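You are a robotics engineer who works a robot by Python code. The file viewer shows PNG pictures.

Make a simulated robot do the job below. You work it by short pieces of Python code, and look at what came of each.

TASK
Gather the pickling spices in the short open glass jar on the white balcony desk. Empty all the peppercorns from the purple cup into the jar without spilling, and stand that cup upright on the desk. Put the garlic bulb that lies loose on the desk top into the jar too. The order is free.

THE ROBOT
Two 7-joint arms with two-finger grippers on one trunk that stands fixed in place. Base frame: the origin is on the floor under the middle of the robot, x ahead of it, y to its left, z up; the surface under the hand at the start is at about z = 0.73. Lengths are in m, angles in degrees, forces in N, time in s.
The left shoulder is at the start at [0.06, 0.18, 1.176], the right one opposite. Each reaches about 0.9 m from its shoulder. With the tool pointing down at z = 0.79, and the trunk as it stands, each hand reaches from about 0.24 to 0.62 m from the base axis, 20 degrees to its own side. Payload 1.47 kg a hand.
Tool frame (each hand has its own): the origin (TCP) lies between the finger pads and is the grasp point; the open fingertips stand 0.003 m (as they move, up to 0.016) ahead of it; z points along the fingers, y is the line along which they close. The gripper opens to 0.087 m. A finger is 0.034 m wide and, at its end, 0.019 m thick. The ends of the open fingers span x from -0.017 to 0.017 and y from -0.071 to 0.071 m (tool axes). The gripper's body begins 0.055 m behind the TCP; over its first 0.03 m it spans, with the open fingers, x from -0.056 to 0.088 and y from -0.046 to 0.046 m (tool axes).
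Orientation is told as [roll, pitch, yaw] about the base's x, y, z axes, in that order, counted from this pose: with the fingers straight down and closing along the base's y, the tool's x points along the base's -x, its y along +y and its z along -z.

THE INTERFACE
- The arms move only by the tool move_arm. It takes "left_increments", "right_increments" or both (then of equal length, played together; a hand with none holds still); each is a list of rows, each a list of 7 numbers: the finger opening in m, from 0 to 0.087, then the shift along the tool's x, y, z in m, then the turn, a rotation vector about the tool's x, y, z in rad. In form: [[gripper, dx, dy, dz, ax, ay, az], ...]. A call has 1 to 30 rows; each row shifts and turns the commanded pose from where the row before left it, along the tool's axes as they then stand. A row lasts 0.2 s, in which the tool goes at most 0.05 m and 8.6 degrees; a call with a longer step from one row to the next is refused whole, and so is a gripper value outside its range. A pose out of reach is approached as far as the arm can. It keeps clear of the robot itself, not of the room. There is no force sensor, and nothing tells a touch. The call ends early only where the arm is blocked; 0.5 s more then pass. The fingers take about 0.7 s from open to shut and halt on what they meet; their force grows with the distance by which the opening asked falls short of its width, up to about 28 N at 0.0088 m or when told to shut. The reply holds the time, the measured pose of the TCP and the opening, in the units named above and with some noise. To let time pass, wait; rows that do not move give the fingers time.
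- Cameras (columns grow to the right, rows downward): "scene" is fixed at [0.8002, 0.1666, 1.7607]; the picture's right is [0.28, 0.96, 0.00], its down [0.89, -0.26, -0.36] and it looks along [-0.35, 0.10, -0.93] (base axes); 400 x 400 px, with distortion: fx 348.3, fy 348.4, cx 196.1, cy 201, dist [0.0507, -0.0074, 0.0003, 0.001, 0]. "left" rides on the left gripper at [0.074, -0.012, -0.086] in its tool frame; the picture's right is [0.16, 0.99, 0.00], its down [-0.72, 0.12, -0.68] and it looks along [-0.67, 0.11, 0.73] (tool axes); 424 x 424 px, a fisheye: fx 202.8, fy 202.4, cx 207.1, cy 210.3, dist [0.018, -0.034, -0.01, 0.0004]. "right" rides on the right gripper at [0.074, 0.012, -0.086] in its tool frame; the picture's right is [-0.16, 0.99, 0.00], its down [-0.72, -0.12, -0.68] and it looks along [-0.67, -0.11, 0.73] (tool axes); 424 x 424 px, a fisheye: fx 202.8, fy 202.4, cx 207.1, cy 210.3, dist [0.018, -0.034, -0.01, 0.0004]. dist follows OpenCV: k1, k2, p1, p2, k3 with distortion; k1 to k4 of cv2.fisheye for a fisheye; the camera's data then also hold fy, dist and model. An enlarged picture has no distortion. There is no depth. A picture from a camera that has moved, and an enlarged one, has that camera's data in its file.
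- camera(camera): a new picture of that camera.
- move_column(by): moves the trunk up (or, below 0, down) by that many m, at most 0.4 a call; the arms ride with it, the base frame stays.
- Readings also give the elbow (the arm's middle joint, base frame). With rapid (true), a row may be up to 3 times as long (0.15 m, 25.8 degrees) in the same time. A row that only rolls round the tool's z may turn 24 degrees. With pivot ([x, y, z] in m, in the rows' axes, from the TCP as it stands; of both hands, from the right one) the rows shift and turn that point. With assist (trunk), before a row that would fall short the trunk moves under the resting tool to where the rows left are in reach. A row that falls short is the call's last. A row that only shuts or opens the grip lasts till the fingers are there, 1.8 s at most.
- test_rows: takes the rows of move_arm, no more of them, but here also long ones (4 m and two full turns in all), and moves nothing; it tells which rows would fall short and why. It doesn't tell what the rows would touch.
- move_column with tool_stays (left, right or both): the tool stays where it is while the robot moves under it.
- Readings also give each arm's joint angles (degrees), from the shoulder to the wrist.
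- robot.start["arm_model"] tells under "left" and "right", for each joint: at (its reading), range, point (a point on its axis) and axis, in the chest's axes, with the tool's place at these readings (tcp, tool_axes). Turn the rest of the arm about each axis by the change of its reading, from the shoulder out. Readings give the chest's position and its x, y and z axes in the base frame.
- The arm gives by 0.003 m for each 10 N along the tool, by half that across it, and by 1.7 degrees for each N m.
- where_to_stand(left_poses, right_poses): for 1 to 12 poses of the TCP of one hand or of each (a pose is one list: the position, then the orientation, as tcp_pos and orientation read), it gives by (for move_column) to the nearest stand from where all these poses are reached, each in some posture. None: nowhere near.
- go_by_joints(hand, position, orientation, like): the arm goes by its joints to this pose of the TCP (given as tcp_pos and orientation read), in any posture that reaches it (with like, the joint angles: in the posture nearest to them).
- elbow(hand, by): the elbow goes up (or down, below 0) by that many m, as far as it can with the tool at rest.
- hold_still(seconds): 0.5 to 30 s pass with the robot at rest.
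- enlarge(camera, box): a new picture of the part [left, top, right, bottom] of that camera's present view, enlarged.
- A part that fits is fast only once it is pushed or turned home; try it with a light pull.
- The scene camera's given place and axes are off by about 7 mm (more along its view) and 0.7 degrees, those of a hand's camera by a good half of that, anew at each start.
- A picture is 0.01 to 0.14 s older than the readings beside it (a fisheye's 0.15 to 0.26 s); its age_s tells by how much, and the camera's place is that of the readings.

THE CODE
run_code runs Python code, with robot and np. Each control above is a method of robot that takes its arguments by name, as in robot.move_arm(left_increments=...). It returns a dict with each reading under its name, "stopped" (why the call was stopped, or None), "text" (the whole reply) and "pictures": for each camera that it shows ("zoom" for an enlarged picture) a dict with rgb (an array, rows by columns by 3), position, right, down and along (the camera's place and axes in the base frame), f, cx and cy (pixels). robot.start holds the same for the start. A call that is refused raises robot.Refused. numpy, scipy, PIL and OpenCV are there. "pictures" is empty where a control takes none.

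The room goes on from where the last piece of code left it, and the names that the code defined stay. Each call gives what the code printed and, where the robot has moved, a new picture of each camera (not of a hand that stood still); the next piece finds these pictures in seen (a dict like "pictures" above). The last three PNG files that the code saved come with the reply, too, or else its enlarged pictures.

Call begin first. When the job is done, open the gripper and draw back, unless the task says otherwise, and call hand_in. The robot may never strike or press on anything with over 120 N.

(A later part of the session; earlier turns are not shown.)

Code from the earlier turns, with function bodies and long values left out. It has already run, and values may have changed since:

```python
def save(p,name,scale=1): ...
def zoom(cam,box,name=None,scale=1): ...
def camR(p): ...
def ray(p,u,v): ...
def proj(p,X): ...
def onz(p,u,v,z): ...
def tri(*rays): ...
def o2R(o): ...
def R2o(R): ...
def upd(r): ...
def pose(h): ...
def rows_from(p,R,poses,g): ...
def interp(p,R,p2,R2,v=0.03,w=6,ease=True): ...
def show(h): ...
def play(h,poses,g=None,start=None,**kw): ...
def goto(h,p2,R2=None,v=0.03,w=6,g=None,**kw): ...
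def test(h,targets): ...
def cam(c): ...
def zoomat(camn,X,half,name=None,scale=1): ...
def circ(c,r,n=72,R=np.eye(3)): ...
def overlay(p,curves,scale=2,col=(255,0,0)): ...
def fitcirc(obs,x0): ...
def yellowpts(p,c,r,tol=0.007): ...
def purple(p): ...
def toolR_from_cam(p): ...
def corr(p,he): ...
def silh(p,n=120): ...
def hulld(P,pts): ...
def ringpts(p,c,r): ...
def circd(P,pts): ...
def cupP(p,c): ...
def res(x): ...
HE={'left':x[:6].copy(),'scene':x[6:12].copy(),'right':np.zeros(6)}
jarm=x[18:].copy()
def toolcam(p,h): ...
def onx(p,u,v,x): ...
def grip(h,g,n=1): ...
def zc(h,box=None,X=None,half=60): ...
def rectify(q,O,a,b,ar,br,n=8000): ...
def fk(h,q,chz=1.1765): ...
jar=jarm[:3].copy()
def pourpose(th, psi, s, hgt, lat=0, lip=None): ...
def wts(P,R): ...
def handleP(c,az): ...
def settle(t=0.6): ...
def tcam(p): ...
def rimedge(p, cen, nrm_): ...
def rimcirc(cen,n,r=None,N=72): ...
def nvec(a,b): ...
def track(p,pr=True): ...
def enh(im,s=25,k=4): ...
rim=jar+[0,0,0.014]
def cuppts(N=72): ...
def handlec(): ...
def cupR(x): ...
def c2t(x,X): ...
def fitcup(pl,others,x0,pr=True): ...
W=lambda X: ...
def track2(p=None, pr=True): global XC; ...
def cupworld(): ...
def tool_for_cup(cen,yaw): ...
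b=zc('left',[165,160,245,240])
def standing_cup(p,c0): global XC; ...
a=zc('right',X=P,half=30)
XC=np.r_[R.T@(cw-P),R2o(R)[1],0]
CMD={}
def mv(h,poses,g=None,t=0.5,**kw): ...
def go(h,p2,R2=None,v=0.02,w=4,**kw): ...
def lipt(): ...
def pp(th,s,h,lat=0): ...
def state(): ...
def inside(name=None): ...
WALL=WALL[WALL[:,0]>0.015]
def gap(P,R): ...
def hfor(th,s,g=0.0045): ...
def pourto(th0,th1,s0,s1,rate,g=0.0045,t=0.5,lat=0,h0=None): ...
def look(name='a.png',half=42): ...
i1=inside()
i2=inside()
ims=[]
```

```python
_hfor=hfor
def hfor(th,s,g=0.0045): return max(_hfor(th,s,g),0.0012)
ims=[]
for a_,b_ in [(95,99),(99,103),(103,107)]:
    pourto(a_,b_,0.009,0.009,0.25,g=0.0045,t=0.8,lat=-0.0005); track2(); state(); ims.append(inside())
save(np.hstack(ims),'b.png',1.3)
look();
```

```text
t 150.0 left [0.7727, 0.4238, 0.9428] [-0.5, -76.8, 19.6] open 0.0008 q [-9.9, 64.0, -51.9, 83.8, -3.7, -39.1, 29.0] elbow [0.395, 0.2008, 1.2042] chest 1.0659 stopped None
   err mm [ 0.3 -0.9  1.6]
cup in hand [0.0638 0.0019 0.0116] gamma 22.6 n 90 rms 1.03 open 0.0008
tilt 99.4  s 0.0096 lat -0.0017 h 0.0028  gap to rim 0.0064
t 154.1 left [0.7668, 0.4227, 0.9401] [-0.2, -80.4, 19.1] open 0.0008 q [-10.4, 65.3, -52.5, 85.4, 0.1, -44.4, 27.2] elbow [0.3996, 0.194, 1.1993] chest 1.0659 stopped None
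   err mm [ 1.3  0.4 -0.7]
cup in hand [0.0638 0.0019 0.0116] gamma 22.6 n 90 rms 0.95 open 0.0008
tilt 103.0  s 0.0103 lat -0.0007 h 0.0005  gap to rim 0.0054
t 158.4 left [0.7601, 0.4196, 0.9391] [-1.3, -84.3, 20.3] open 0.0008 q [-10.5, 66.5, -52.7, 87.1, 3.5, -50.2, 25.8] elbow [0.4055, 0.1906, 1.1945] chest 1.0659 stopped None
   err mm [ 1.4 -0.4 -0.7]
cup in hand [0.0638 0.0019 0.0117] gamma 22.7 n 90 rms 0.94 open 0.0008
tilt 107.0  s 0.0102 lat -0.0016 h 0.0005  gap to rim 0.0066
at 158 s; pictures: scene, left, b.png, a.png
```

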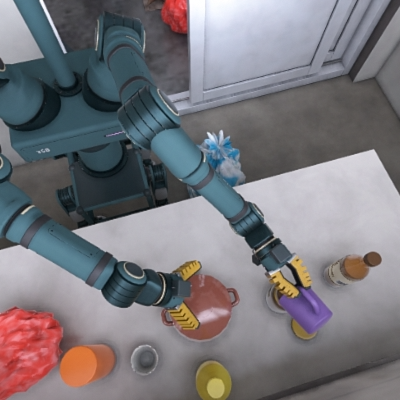

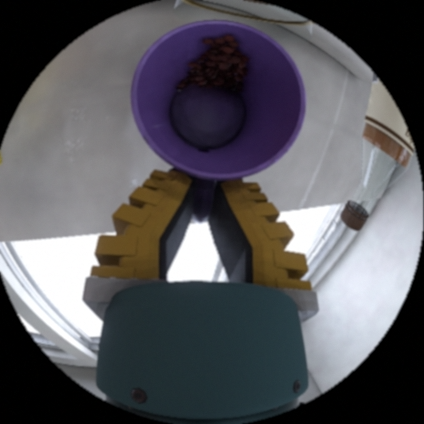

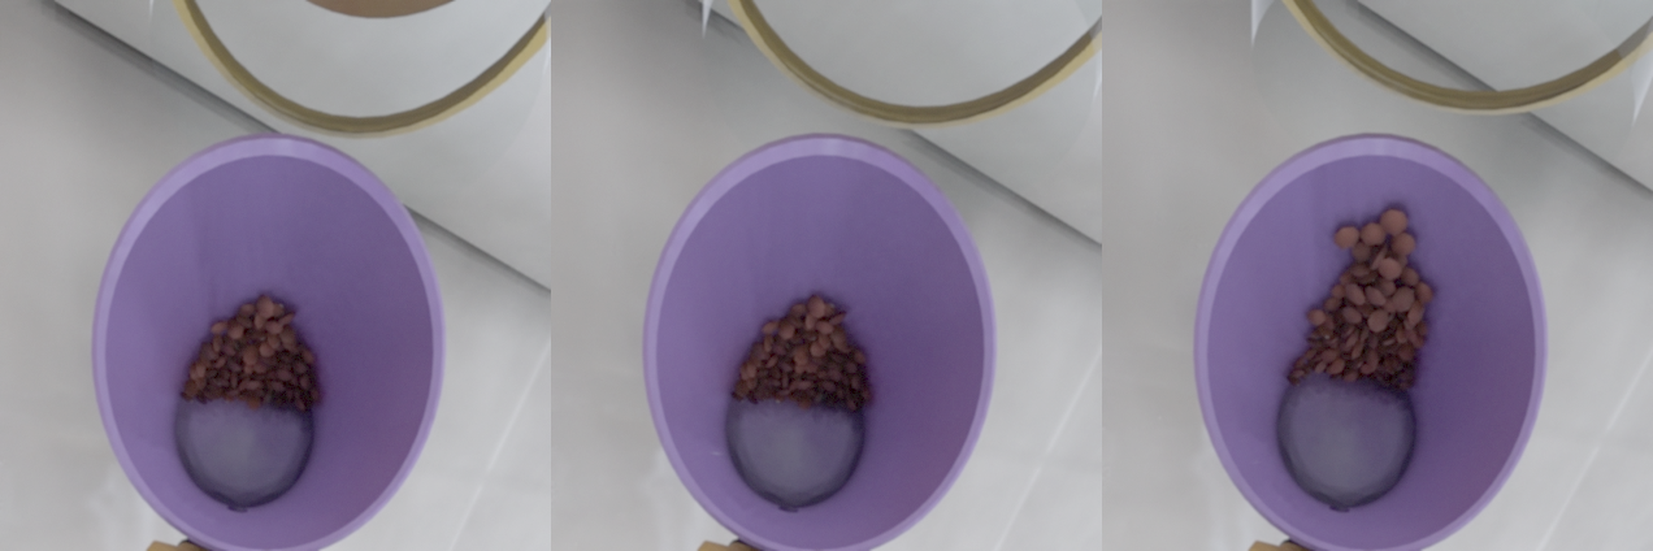

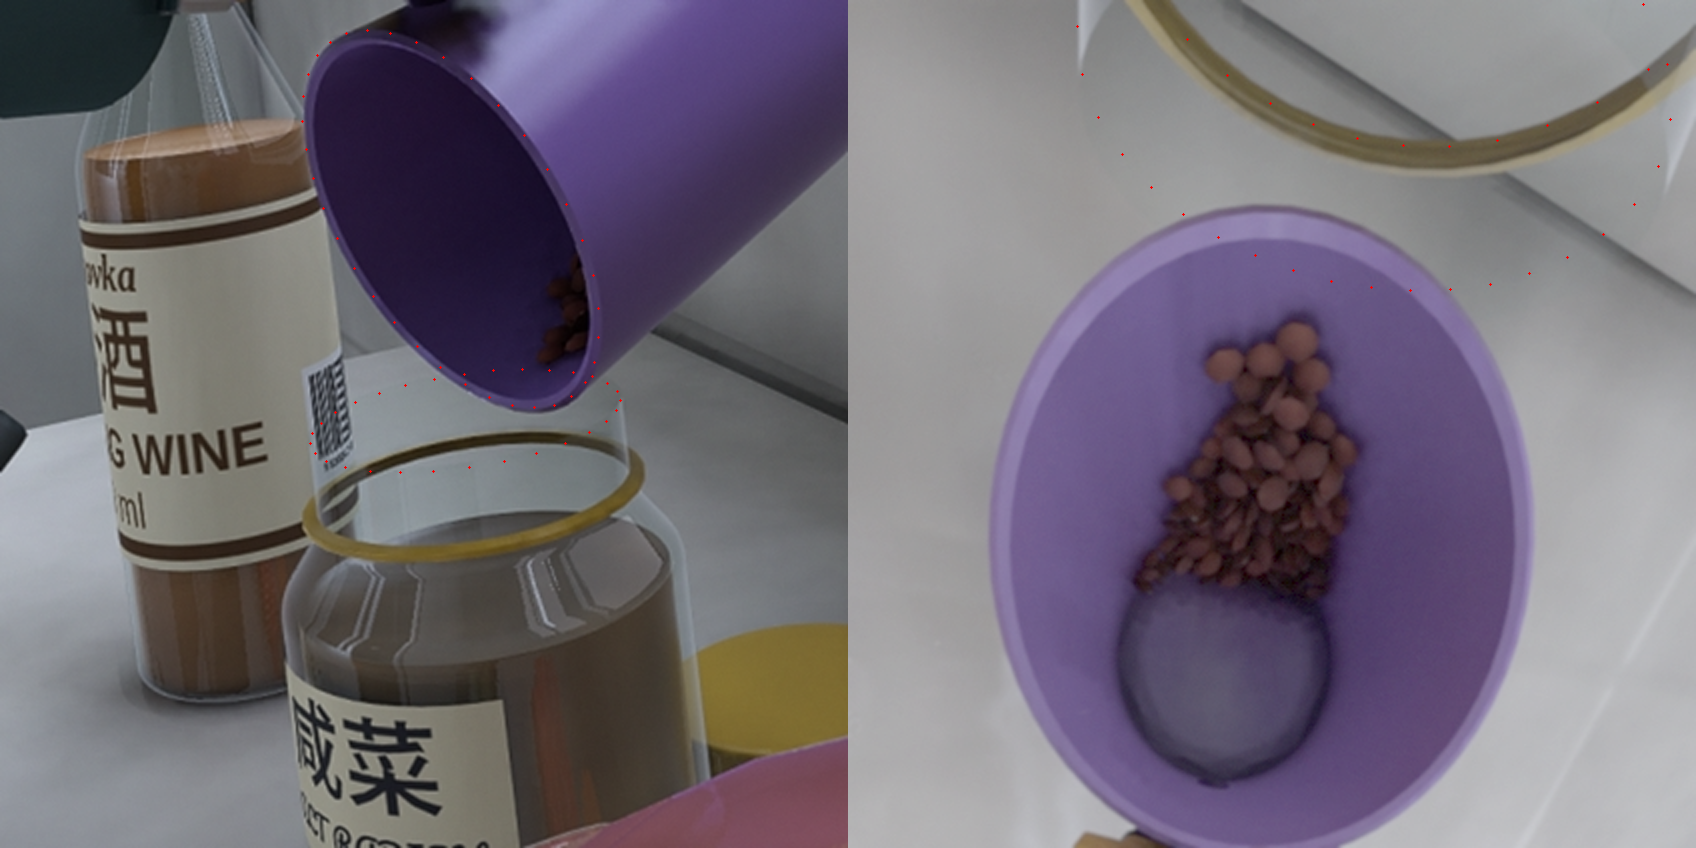

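```python
ims=[]
mv('left',[pp(107,0.009-0.002*x,0.0012,0.0005) for x in (0.33,0.66,1)],t=1.0); state(); ims.append(inside())
for a_,b_ in [(107,108.5),(108.5,110)]:
    pourto(a_,b_,0.007,0.007,0.15,t=1.5,lat=0.0003); track2(); state(); ims.append(inside())
save(np.hstack(ims),'b.png',1.3)
look();
```

```text
t 160.3 left [0.7578, 0.4227, 0.9402] [-1.2, -84.3, 20.3] open 0.0008 q [-10.5, 66.3, -52.7, 87.8, 3.2, -50.8, 25.9] elbow [0.4016, 0.1909, 1.1934] chest 1.0659 stopped None
   err mm [1.4 2.4 0.4]
tilt 107.0  s 0.0090 lat 0.0022 h 0.0016  gap to rim 0.0080
t 164.0 left [0.7543, 0.4182, 0.9395] [3.9, -86.1, 15.4] open 0.0008 q [-10.8, 66.9, -52.8, 88.5, 4.8, -53.2, 25.0] elbow [0.404, 0.1877, 1.1922] chest 1.0659 stopped None
   err mm [ 0.4 -1.   0.2]
cup in hand [0.0638 0.0019 0.0117] gamma 22.6 n 90 rms 1.1 open 0.0008
tilt 108.8  s 0.0074 lat -0.0002 h 0.0015  gap to rim 0.0091
t 167.6 left [0.7527, 0.4191, 0.9393] [1.4, -87.2, 17.6] open 0.0008 q [-10.7, 67.1, -52.7, 89.2, 5.4, -55.0, 24.9] elbow [0.407, 0.1865, 1.1913] chest 1.0659 stopped None
   err mm [1.3 0.8 0.5]
cup in hand [0.0638 0.0019 0.0117] gamma 22.7 n 90 rms 0.96 open 0.0008
tilt 109.9  s 0.0082 lat 0.0007 h 0.0017  gap to rim 0.0094
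at 168 s; pictures: scene, left, b.png, a.png
```

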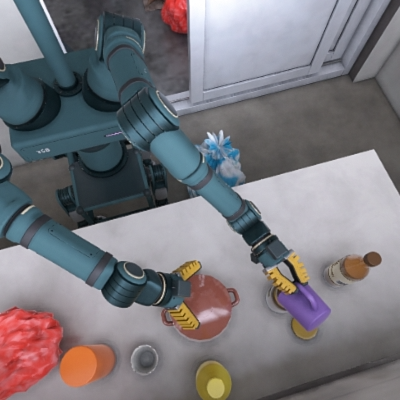

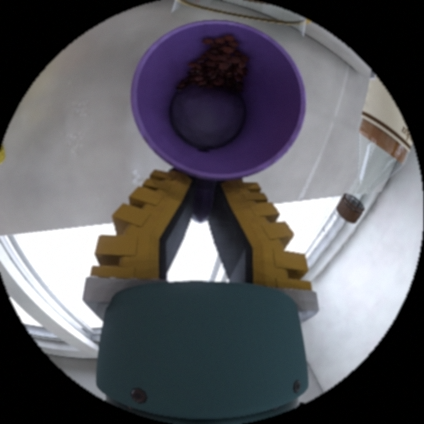

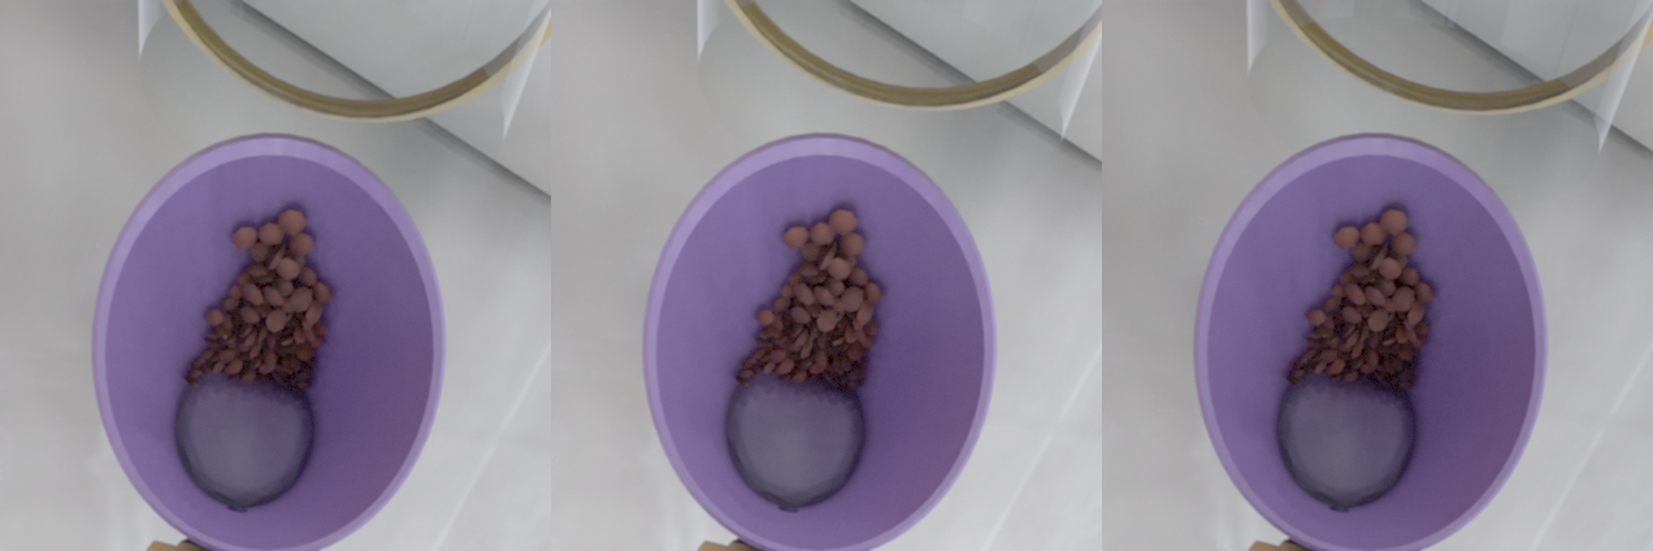

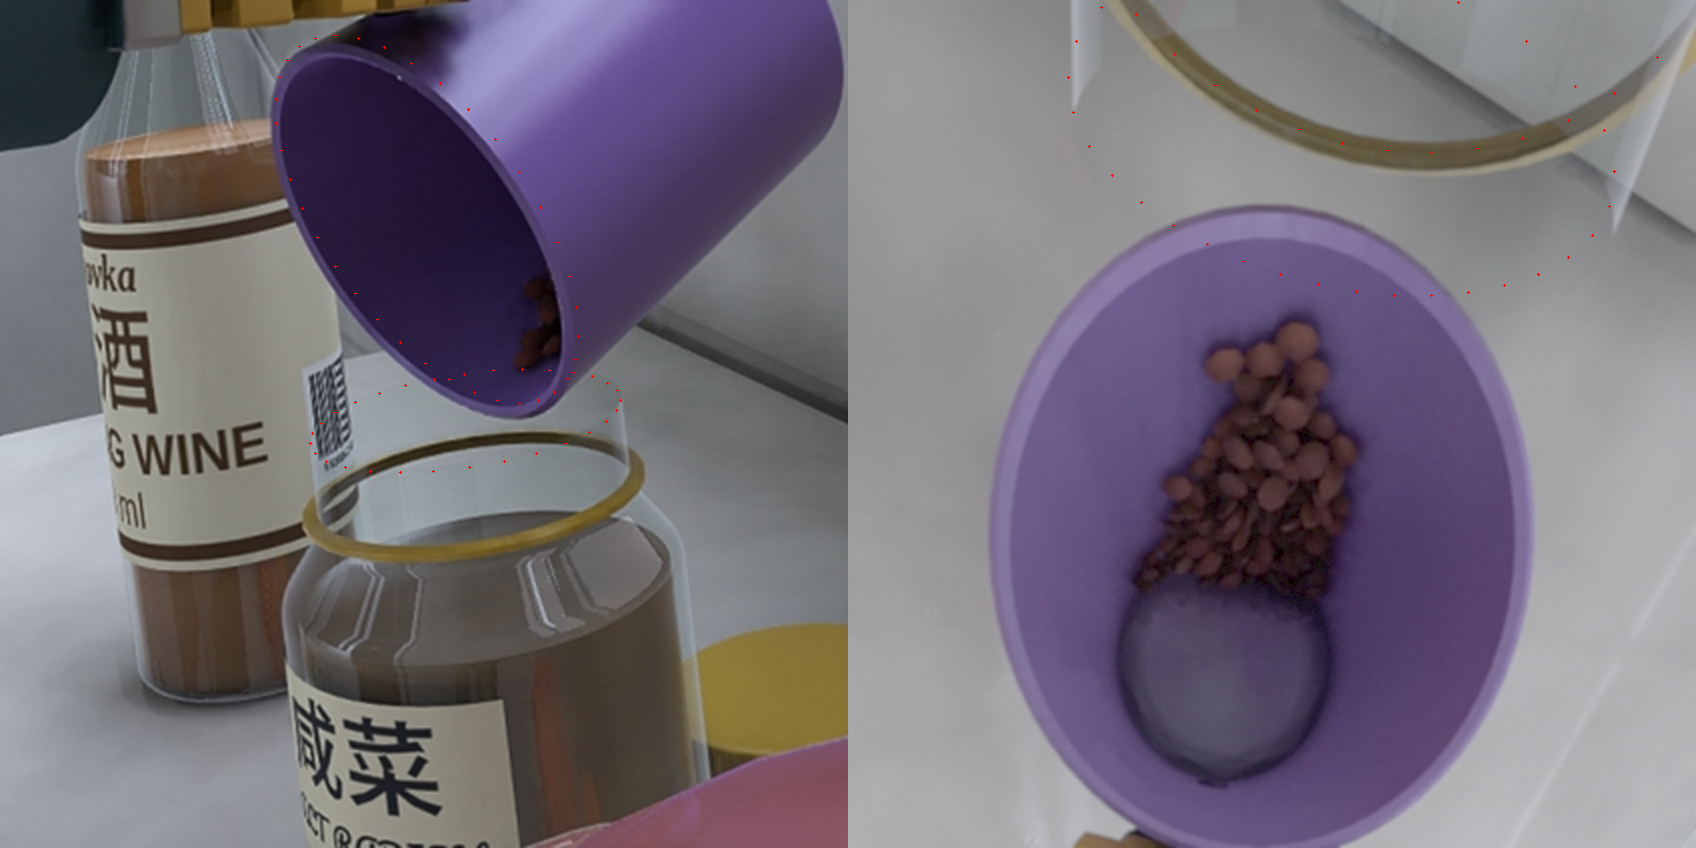

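```python
def hfor(th,s,g=0.0045): return -0.0005
ims=[]
for a_,b_,h0 in [(110,112,0.0012),(112,114,None),(114,116,None)]:
    pourto(a_,b_,0.008,0.008,0.15,t=1.2,lat=0.0003,h0=h0); track2(); state(); ims.append(inside())
save(np.hstack(ims),'b.png',1.3)
look();
```

```text
t 171.8 left [0.7486, 0.4162, 0.9342] [10.0, -89.3, 9.1] open 0.0008 q [-10.3, 68.2, -52.4, 89.2, 7.2, -58.0, 24.1] elbow [0.4069, 0.1868, 1.1832] chest 1.0659 stopped None
   err mm [-0.4 -1.3 -2. ]
cup in hand [0.0637 0.0019 0.0117] gamma 22.7 n 90 rms 0.85 open 0.0008
tilt 112.0  s 0.0072 lat -0.0005 h -0.0025  gap to rim 0.0064
t 176.2 left [0.7453, 0.4169, 0.935] [172.6, -88.6, -153.6] open 0.0008 q [-10.1, 68.9, -52.2, 89.8, 8.6, -61.0, 23.6] elbow [0.4078, 0.1809, 1.1793] chest 1.0659 stopped None
   err mm [-0.4  0.5 -0.2]
cup in hand [0.0637 0.0019 0.0116] gamma 22.6 n 90 rms 0.91 open 0.0008
tilt 114.0  s 0.0079 lat 0.0013 h -0.0006  gap to rim 0.0074
t 180.2 left [0.74, 0.4153, 0.9334] [-176.9, -86.7, -164.2] open 0.0008 q [-9.9, 69.3, -51.9, 90.3, 9.7, -63.8, 23.5] elbow [0.4078, 0.1872, 1.1751] chest 1.0659 stopped None
   err mm [-2.4  0.1 -0.7]
cup in hand [0.0637 0.0019 0.0117] gamma 22.7 n 90 rms 0.98 open 0.0008
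tilt 116.0  s 0.0057 lat 0.0008 h -0.0012  gap to rim 0.0071
at 180 s; pictures: scene, left, b.png, a.png
```

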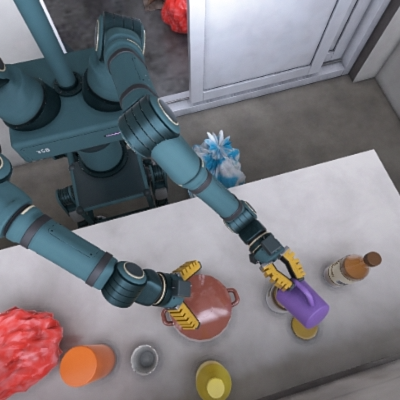

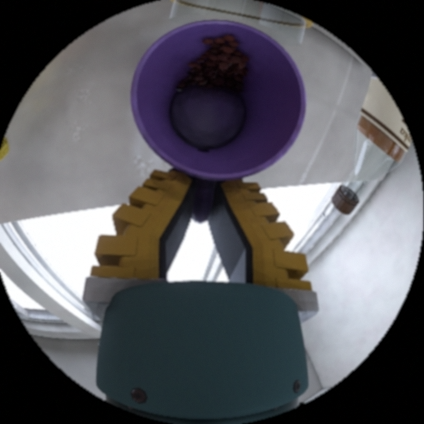

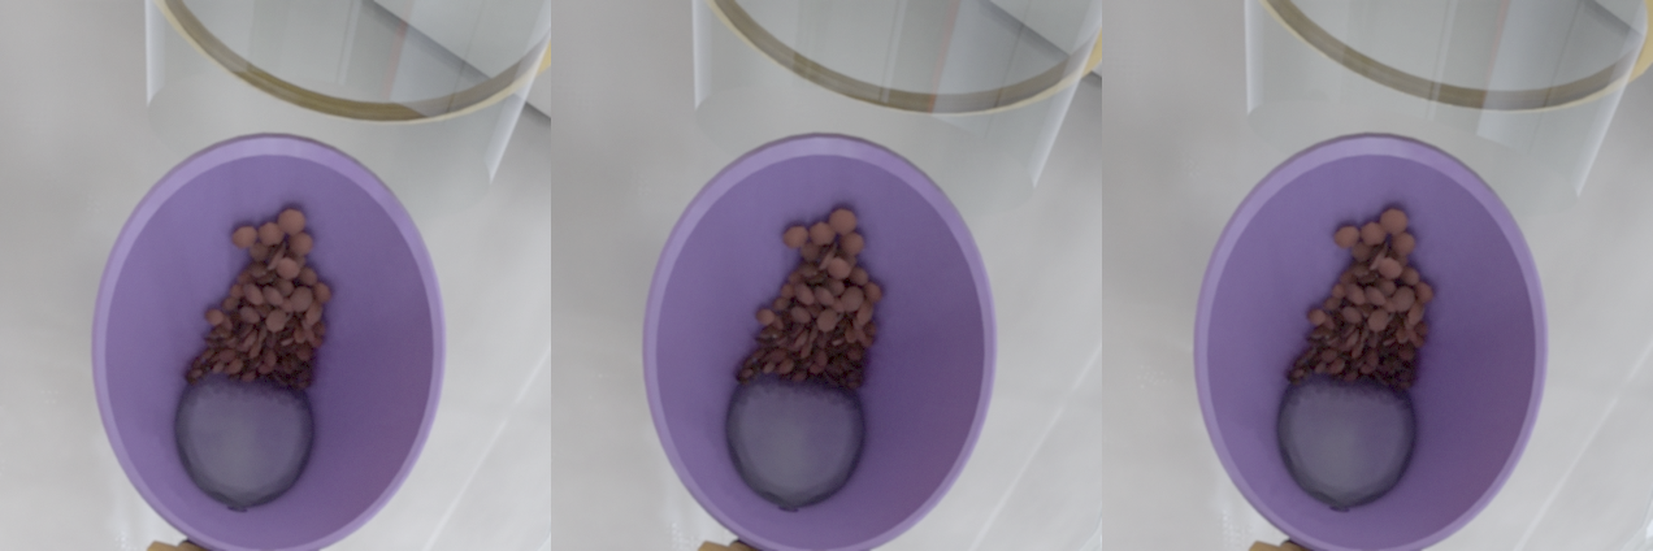

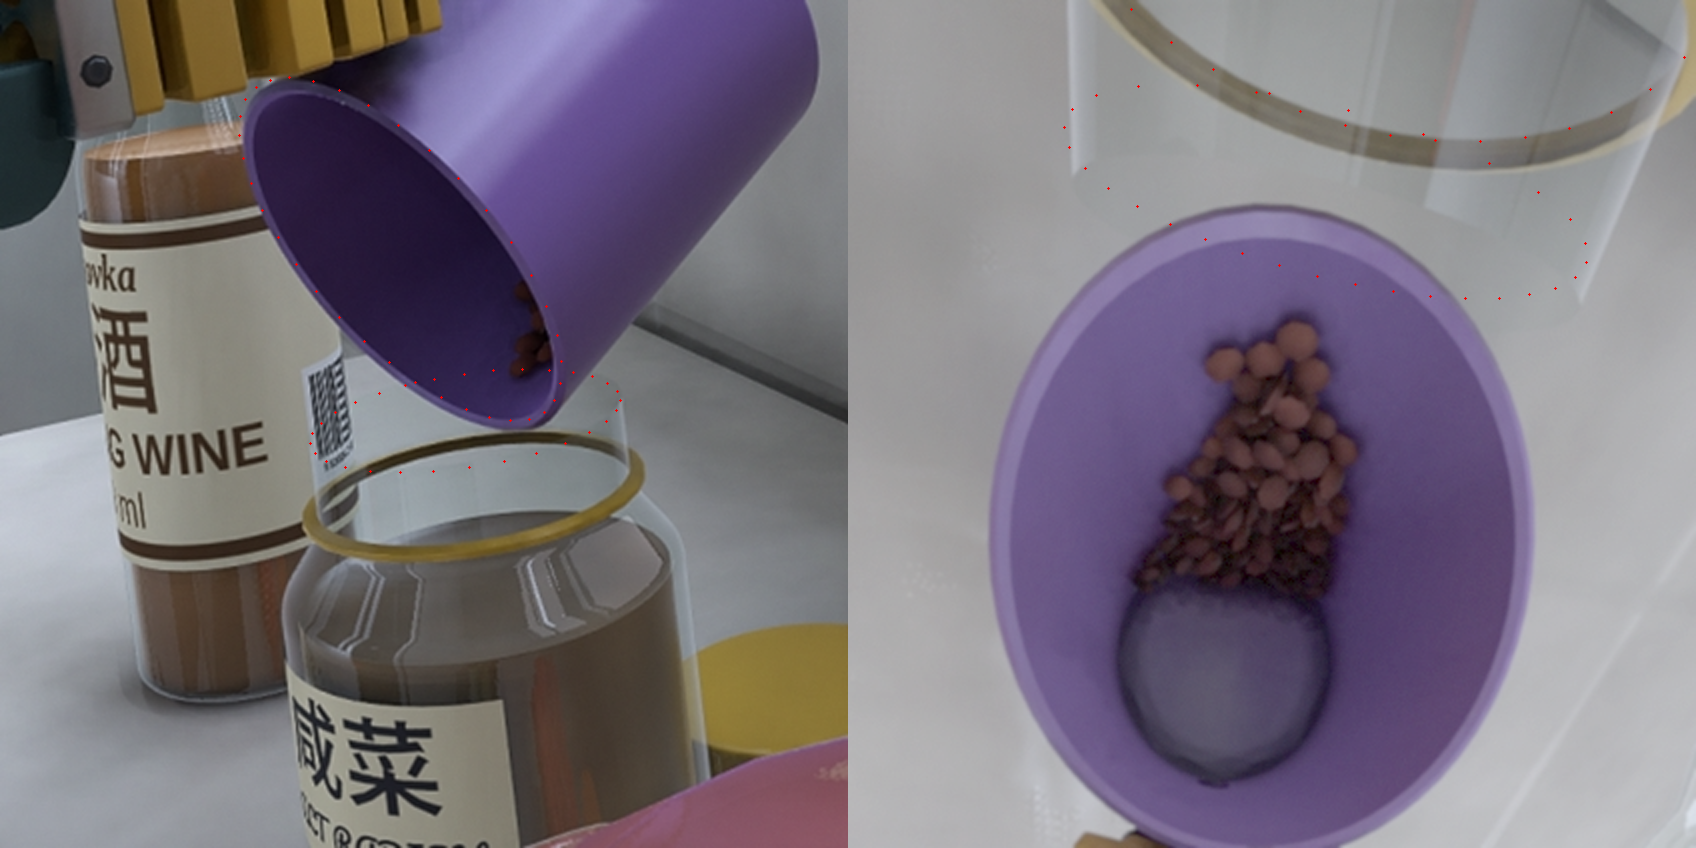

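```python
def hfor(th,s,g=0.0045): return 0.0015
ims=[]
for a_,b_,h0 in [(116,118,-0.0005),(118,120,None),(120,122,None)]:
    pourto(a_,b_,0.008,0.008,0.15,t=1.2,lat=0.0003,h0=h0); track2(); state(); ims.append(inside())
save(np.hstack(ims),'b.png',1.3)
look();
```

```text
t 184.5 left [0.7396, 0.4141, 0.9349] [-179.0, -84.7, -162.1] open 0.0008 q [-9.7, 70.0, -51.6, 90.3, 11.1, -66.2, 22.9] elbow [0.412, 0.188, 1.1743] chest 1.0659 stopped None
   err mm [0.5 0.  0. ]
cup in hand [0.0636 0.0019 0.0116] gamma 22.7 n 90 rms 0.95 open 0.0008
tilt 118.0  s 0.0084 lat -0.0000 h 0.0015  gap to rim 0.0095
t 188.8 left [0.7343, 0.4128, 0.933] [178.0, -82.8, -159.0] open 0.0008 q [-9.5, 70.8, -51.4, 90.7, 12.3, -69.0, 22.4] elbow [0.4125, 0.187, 1.1685] chest 1.0659 stopped None
   err mm [-1.6 -0.1 -0.5]
cup in hand [0.0637 0.0019 0.0117] gamma 22.7 n 90 rms 0.92 open 0.0008
tilt 119.9  s 0.0062 lat 0.0011 h 0.0009  gap to rim 0.0087
t 192.9 left [0.7324, 0.4113, 0.9304] [-179.3, -80.9, -161.7] open 0.0008 q [-9.0, 71.5, -50.9, 90.4, 13.5, -71.4, 22.3] elbow [0.4139, 0.1887, 1.1613] chest 1.0659 stopped None
   err mm [-0.4 -0.6 -1.7]
cup in hand [0.0636 0.002  0.0117] gamma 22.7 n 90 rms 0.88 open 0.0008
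tilt 121.8  s 0.0071 lat -0.0003 h -0.0003  gap to rim 0.0080
at 193 s; pictures: scene, left, b.png, a.png
```

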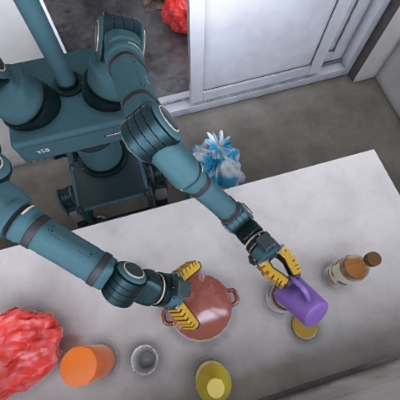

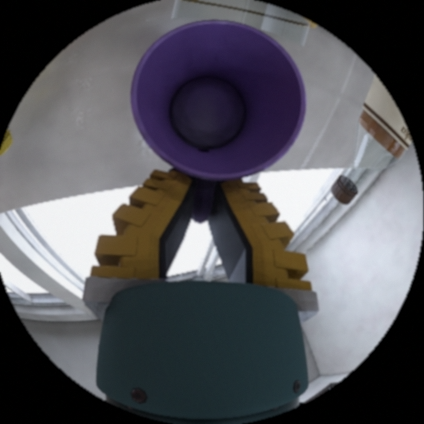

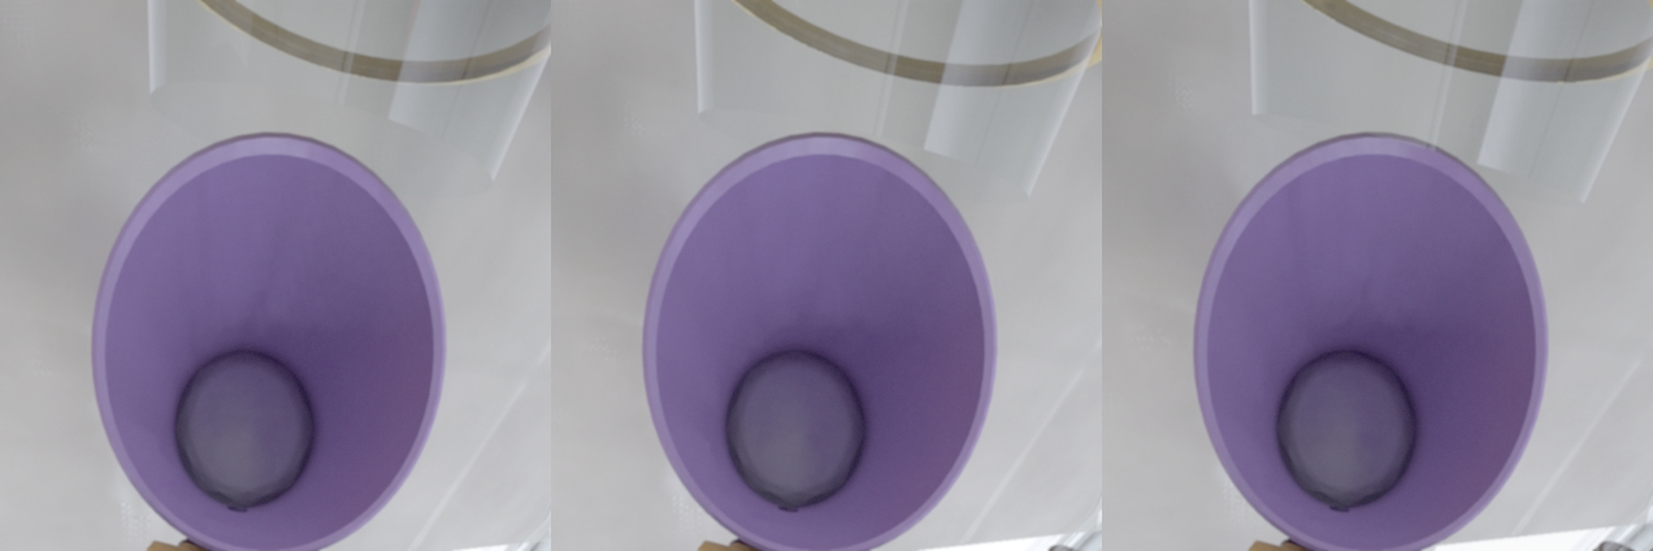

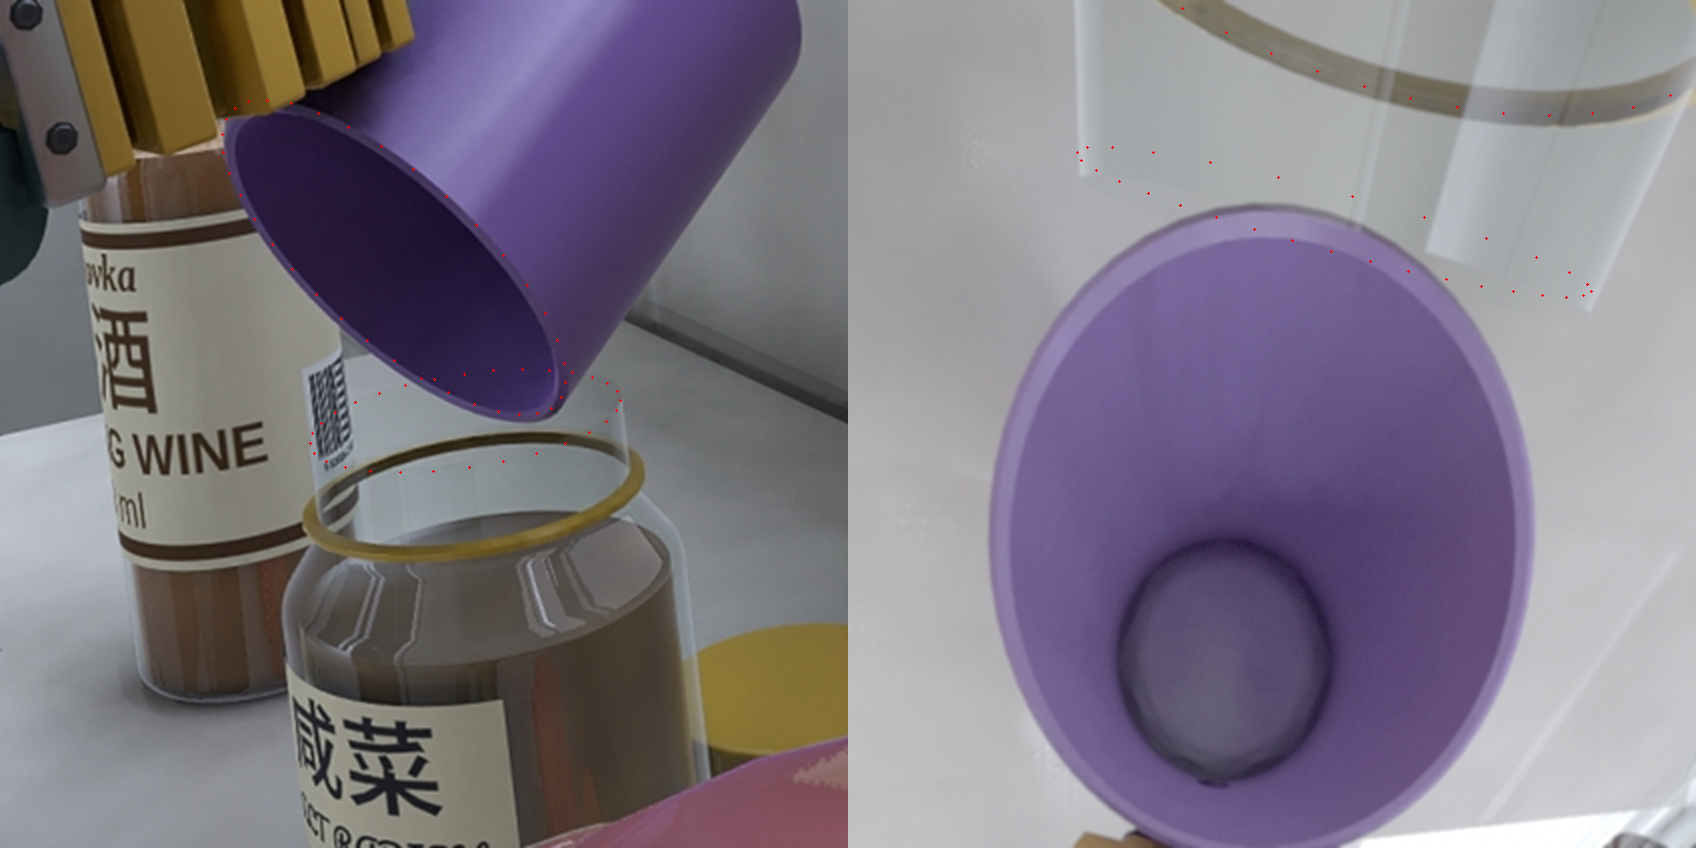

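```python
go('left',*pp(122,0.008,0.05),v=0.008,t=0)
go('left',*pp(90,-0.05,0.075),v=0.015,w=3,t=0)
go('left',*pp(55,-0.17,0.08),v=0.015,w=3,t=0.3); track2()
go('left',*tool_for_cup([0.50,0.29,0.90],30),v=0.02,w=3.5); track2(); print(cupworld())
a=zoom('scene',[253,265,320,332]); b=zoom('scene',[215,225,365,375]); c_=zoom('scene',[275,283,299,307])
save(np.hstack([(255*(a['rgb']/255.)**0.8).astype(np.uint8),b['rgb']]),'a.png',2)
save(zc('right',X=jar-[0,0,0.03],half=45)['rgb'][::-1,::-1],'b.png',2)
```

```text
t 194.9 left [0.7325, 0.4123, 0.9808] [-179.3, -80.9, -161.7] open 0.0008 q [-12.6, 66.3, -53.5, 93.7, 11.1, -68.6, 23.0] elbow [0.4027, 0.181, 1.199] chest 1.0663 stopped None
   err mm [-0.4  0.8  0.3]
t 198.2 left [0.7317, 0.4106, 1.0153] [-0.3, -67.4, 19.4] open 0.0004 q [-17.2, 48.1, -52.0, 94.1, -16.1, -26.0, 30.5] elbow [0.3432, 0.2054, 1.2989] chest 1.0658 stopped None
   err mm [-0.3 -0.6  1.3]
Traceback (most recent call last):
  File "code41", line 4, in <module>
    go('left',*pp(55,-0.17,0.08),v=0.015,w=3,t=0.3); track2()
    ~~^^^^^^^^^^^^^^^^^^^^^^^^^^^^^^^^^^^^^^^^^^^^^
  File "code32", line 20, in go
    return mv(h,interp(*CMD[h],np.array(p2,float),R2,v,w),**kw)
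  File "code32", line 11, in mv
    if t: settle(t)
          ~~~~~~^^^
  File "code20", line 2, in settle
    def settle(t=0.6): return upd(robot.hold_still(seconds=t))
                                  ~~~~~~~~~~~~~~~~^^^^^^^^^^^
Refused: 0.3 is not a number from 0.5 to 30
at 202 s; pictures: scene, left
```

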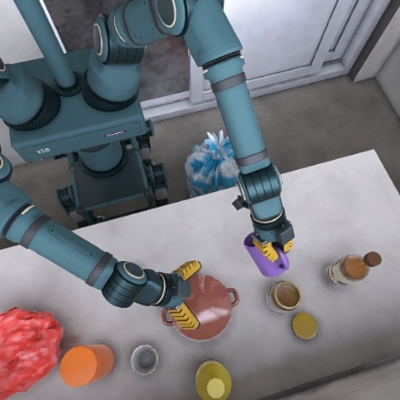

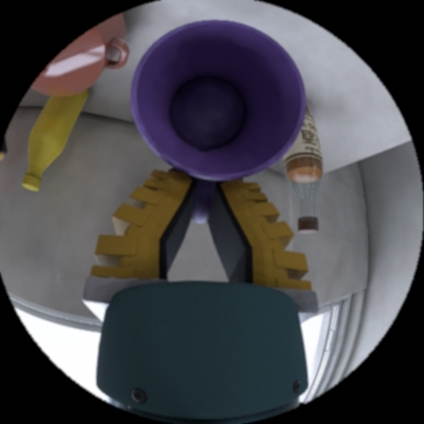

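```python
settle(0.5); CMD['left']=pose('left'); track2()
go('left',*tool_for_cup([0.50,0.29,0.90],30),v=0.02,w=3.5); track2(); print(cupworld())
a=zoom('scene',[253,265,320,332]); b=zoom('scene',[215,225,365,375])
save(np.hstack([(255*(a['rgb']/255.)**0.8).astype(np.uint8),b['rgb']]),'a.png',2)
save(zc('right',X=jar-[0,0,0.03],half=45)['rgb'][::-1,::-1],'b.png',2)
```

```text
cup in hand [0.0633 0.0019 0.0112] gamma 22.3 n 87 rms 0.58 open 0.0004
t 207.5 left [0.5578, 0.3202, 0.8873] [0.0, 22.1, 30.0] open 0.0004 q [13.0, 46.3, -5.6, 79.4, -10.1, 70.7, 20.6] elbow [0.3422, 0.3216, 1.2522] chest 1.0662 stopped None
   err mm [2.5 0.4 1. ]
cup in hand [0.064  0.002  0.0114] gamma 22.4 n 89 rms 1.21 open 0.0004
(array([0.5018, 0.2901, 0.9008]), array([[-0.866 ,  0.5   , -0.0039],
       [-0.5   , -0.866 , -0.0023],
       [-0.0045,  0.    ,  1.    ]]))
at 207 s; pictures: scene, left, a.png, b.png
```

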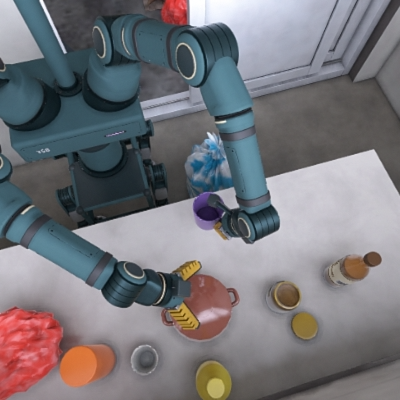

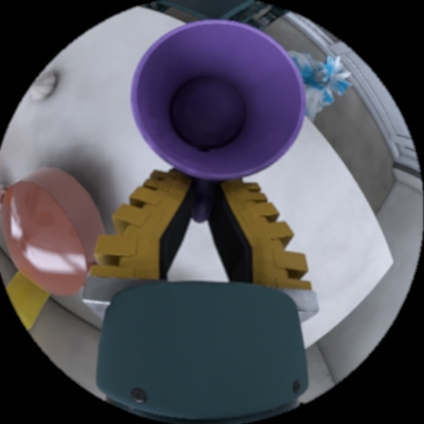

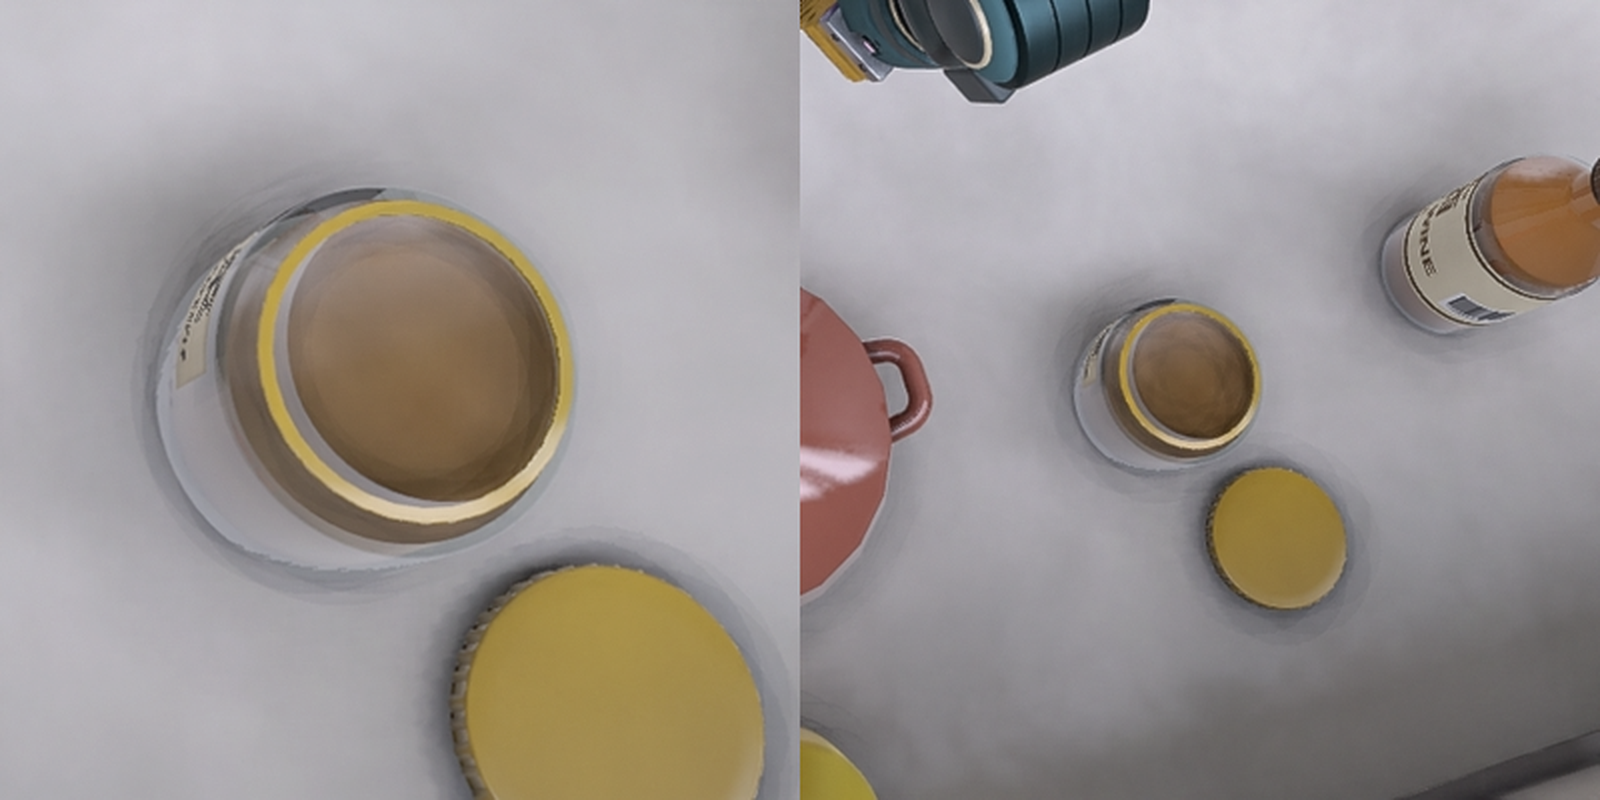

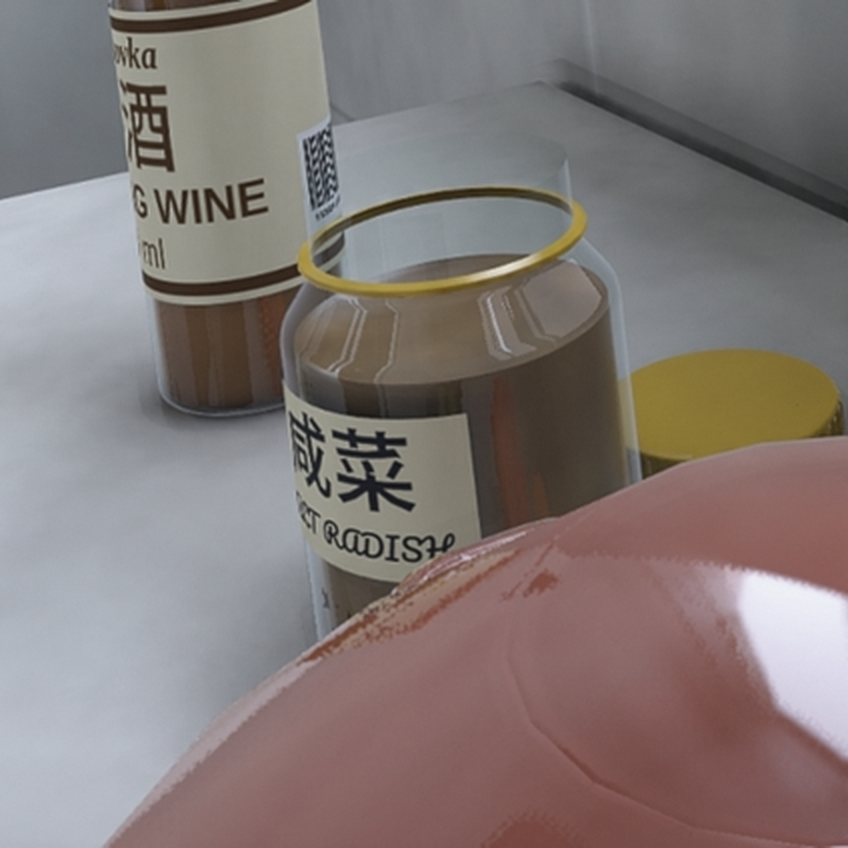

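```python
go('left',*tool_for_cup([0.472,0.205,0.86],36),v=0.015,w=3); track2()
go('left',*tool_for_cup([0.472,0.205,0.831],36),v=0.007,w=3); track2(); print(cupworld()[0])
z=cupworld()[0][2]
go('left',CMD['left'][0]-[0,0,z-0.8245],v=0.002); track2(); print(cupworld()[0])
```

```text
t 210.1 left [0.5253, 0.2407, 0.8449] [0.2, 22.3, 36.1] open 0.0004 q [8.0, 46.3, -5.7, 93.1, -7.1, 57.2, 31.4] elbow [0.3476, 0.2963, 1.2606] chest 1.0662 stopped None
   err mm [ 0.8 -0.  -1.3]
cup in hand [0.0641 0.0021 0.0111] gamma 22.1 n 89 rms 1.11 open 0.0004
t 212.1 left [0.5236, 0.2409, 0.8172] [0.2, 22.3, 36.1] open 0.0004 q [9.0, 49.4, -5.9, 92.5, -7.2, 54.6, 30.7] elbow [0.3541, 0.3015, 1.2441] chest 1.0662 stopped None
   err mm [-1.1  0.3  0. ]
cup in hand [0.064  0.0021 0.0112] gamma 22.2 n 88 rms 1.08 open 0.0004
[0.4711 0.2052 0.8311]
t 214.0 left [0.5246, 0.2399, 0.8111] [0.2, 22.4, 36.1] open 0.0015 q [9.1, 50.1, -5.9, 92.1, -7.1, 54.4, 30.6] elbow [0.3581, 0.3, 1.2446] chest 1.0662 stopped None
   err mm [ 0.3 -0.8  0.5]
cup in hand [0.0639 0.0021 0.0109] gamma 21.9 n 87 rms 1.03 open 0.0015
[0.4723 0.2044 0.8254]
at 214 s; pictures: scene, left
```

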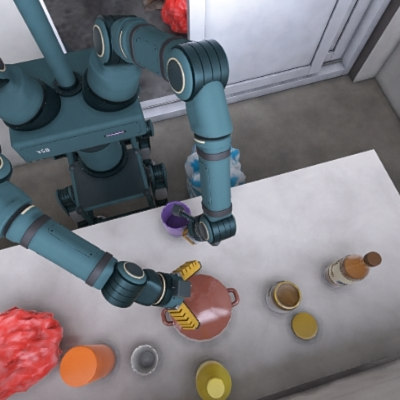

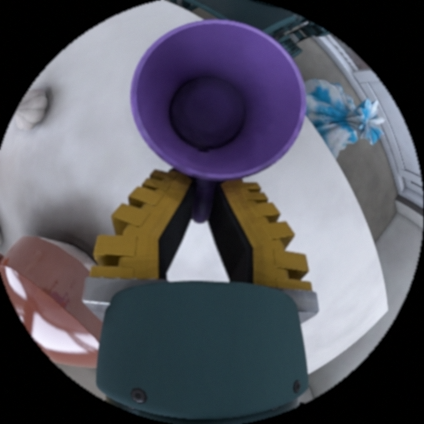

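```python
grip('left',0.01,3); grip('left',0.032,4)
P,R=CMD['left']
go('left',P-R[:,2]*0.05,v=0.012,t=0)
go('left',[0.53,0.27,0.96],[0,5,20],v=0.02)
CMD.pop('right',None)
go('right',[0.62,0.06,0.97],[0,-45,72],v=0.025,t=0)
go('right',[0.52,-0.17,0.91],[0,-35,70],v=0.03)
gar=np.array([0.58,0.043,0.75])
GS=zc('scene',X=gar,half=33); GRt=zc('right',X=gar,half=35)
save(np.hstack([np.pad(GS['rgb'],((0,24),(0,0),(0,0))),GRt['rgb'][::-1,::-1]]),'a.png',2)
```

```text
t 218.1 left [0.5409, 0.2513, 0.8565] [0.5, 22.1, 36.2] open 0.0338 q [8.1, 46.8, -6.1, 88.9, -6.9, 60.7, 30.6] elbow [0.3453, 0.2981, 1.2598] chest 1.0662 stopped None
   err mm [ 1.1 -0.2 -0.5]
t 220.5 left [0.5271, 0.2697, 0.9586] [-0.1, 4.7, 20.0] open 0.0338 q [1.4, 28.6, -7.5, 102.1, -19.1, 53.1, 24.8] elbow [0.2684, 0.2948, 1.347] chest 1.0662 stopped None
   err mm [-2.9 -0.3 -1.4]
t 222.7 right [0.6212, 0.0606, 0.9703] [-0.1, -45.0, 72.0] open 0.0869 q [12.1, 51.3, 36.6, 94.4, -18.1, 23.8, -50.3] elbow [0.3598, -0.2884, 1.2413] chest 1.0662 stopped None
   err mm [1.2 0.6 0.3]
t 226.0 right [0.5207, -0.1692, 0.9106] [-0.4, -35.3, 70.2] open 0.0869 q [44.5, 37.3, 41.2, 116.9, -19.6, 25.3, -66.7] elbow [0.2497, -0.4161, 1.2667] chest 1.0662 stopped None
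   err mm [0.7 0.8 0.6]
at 226 s; pictures: scene, right, left, a.png
```

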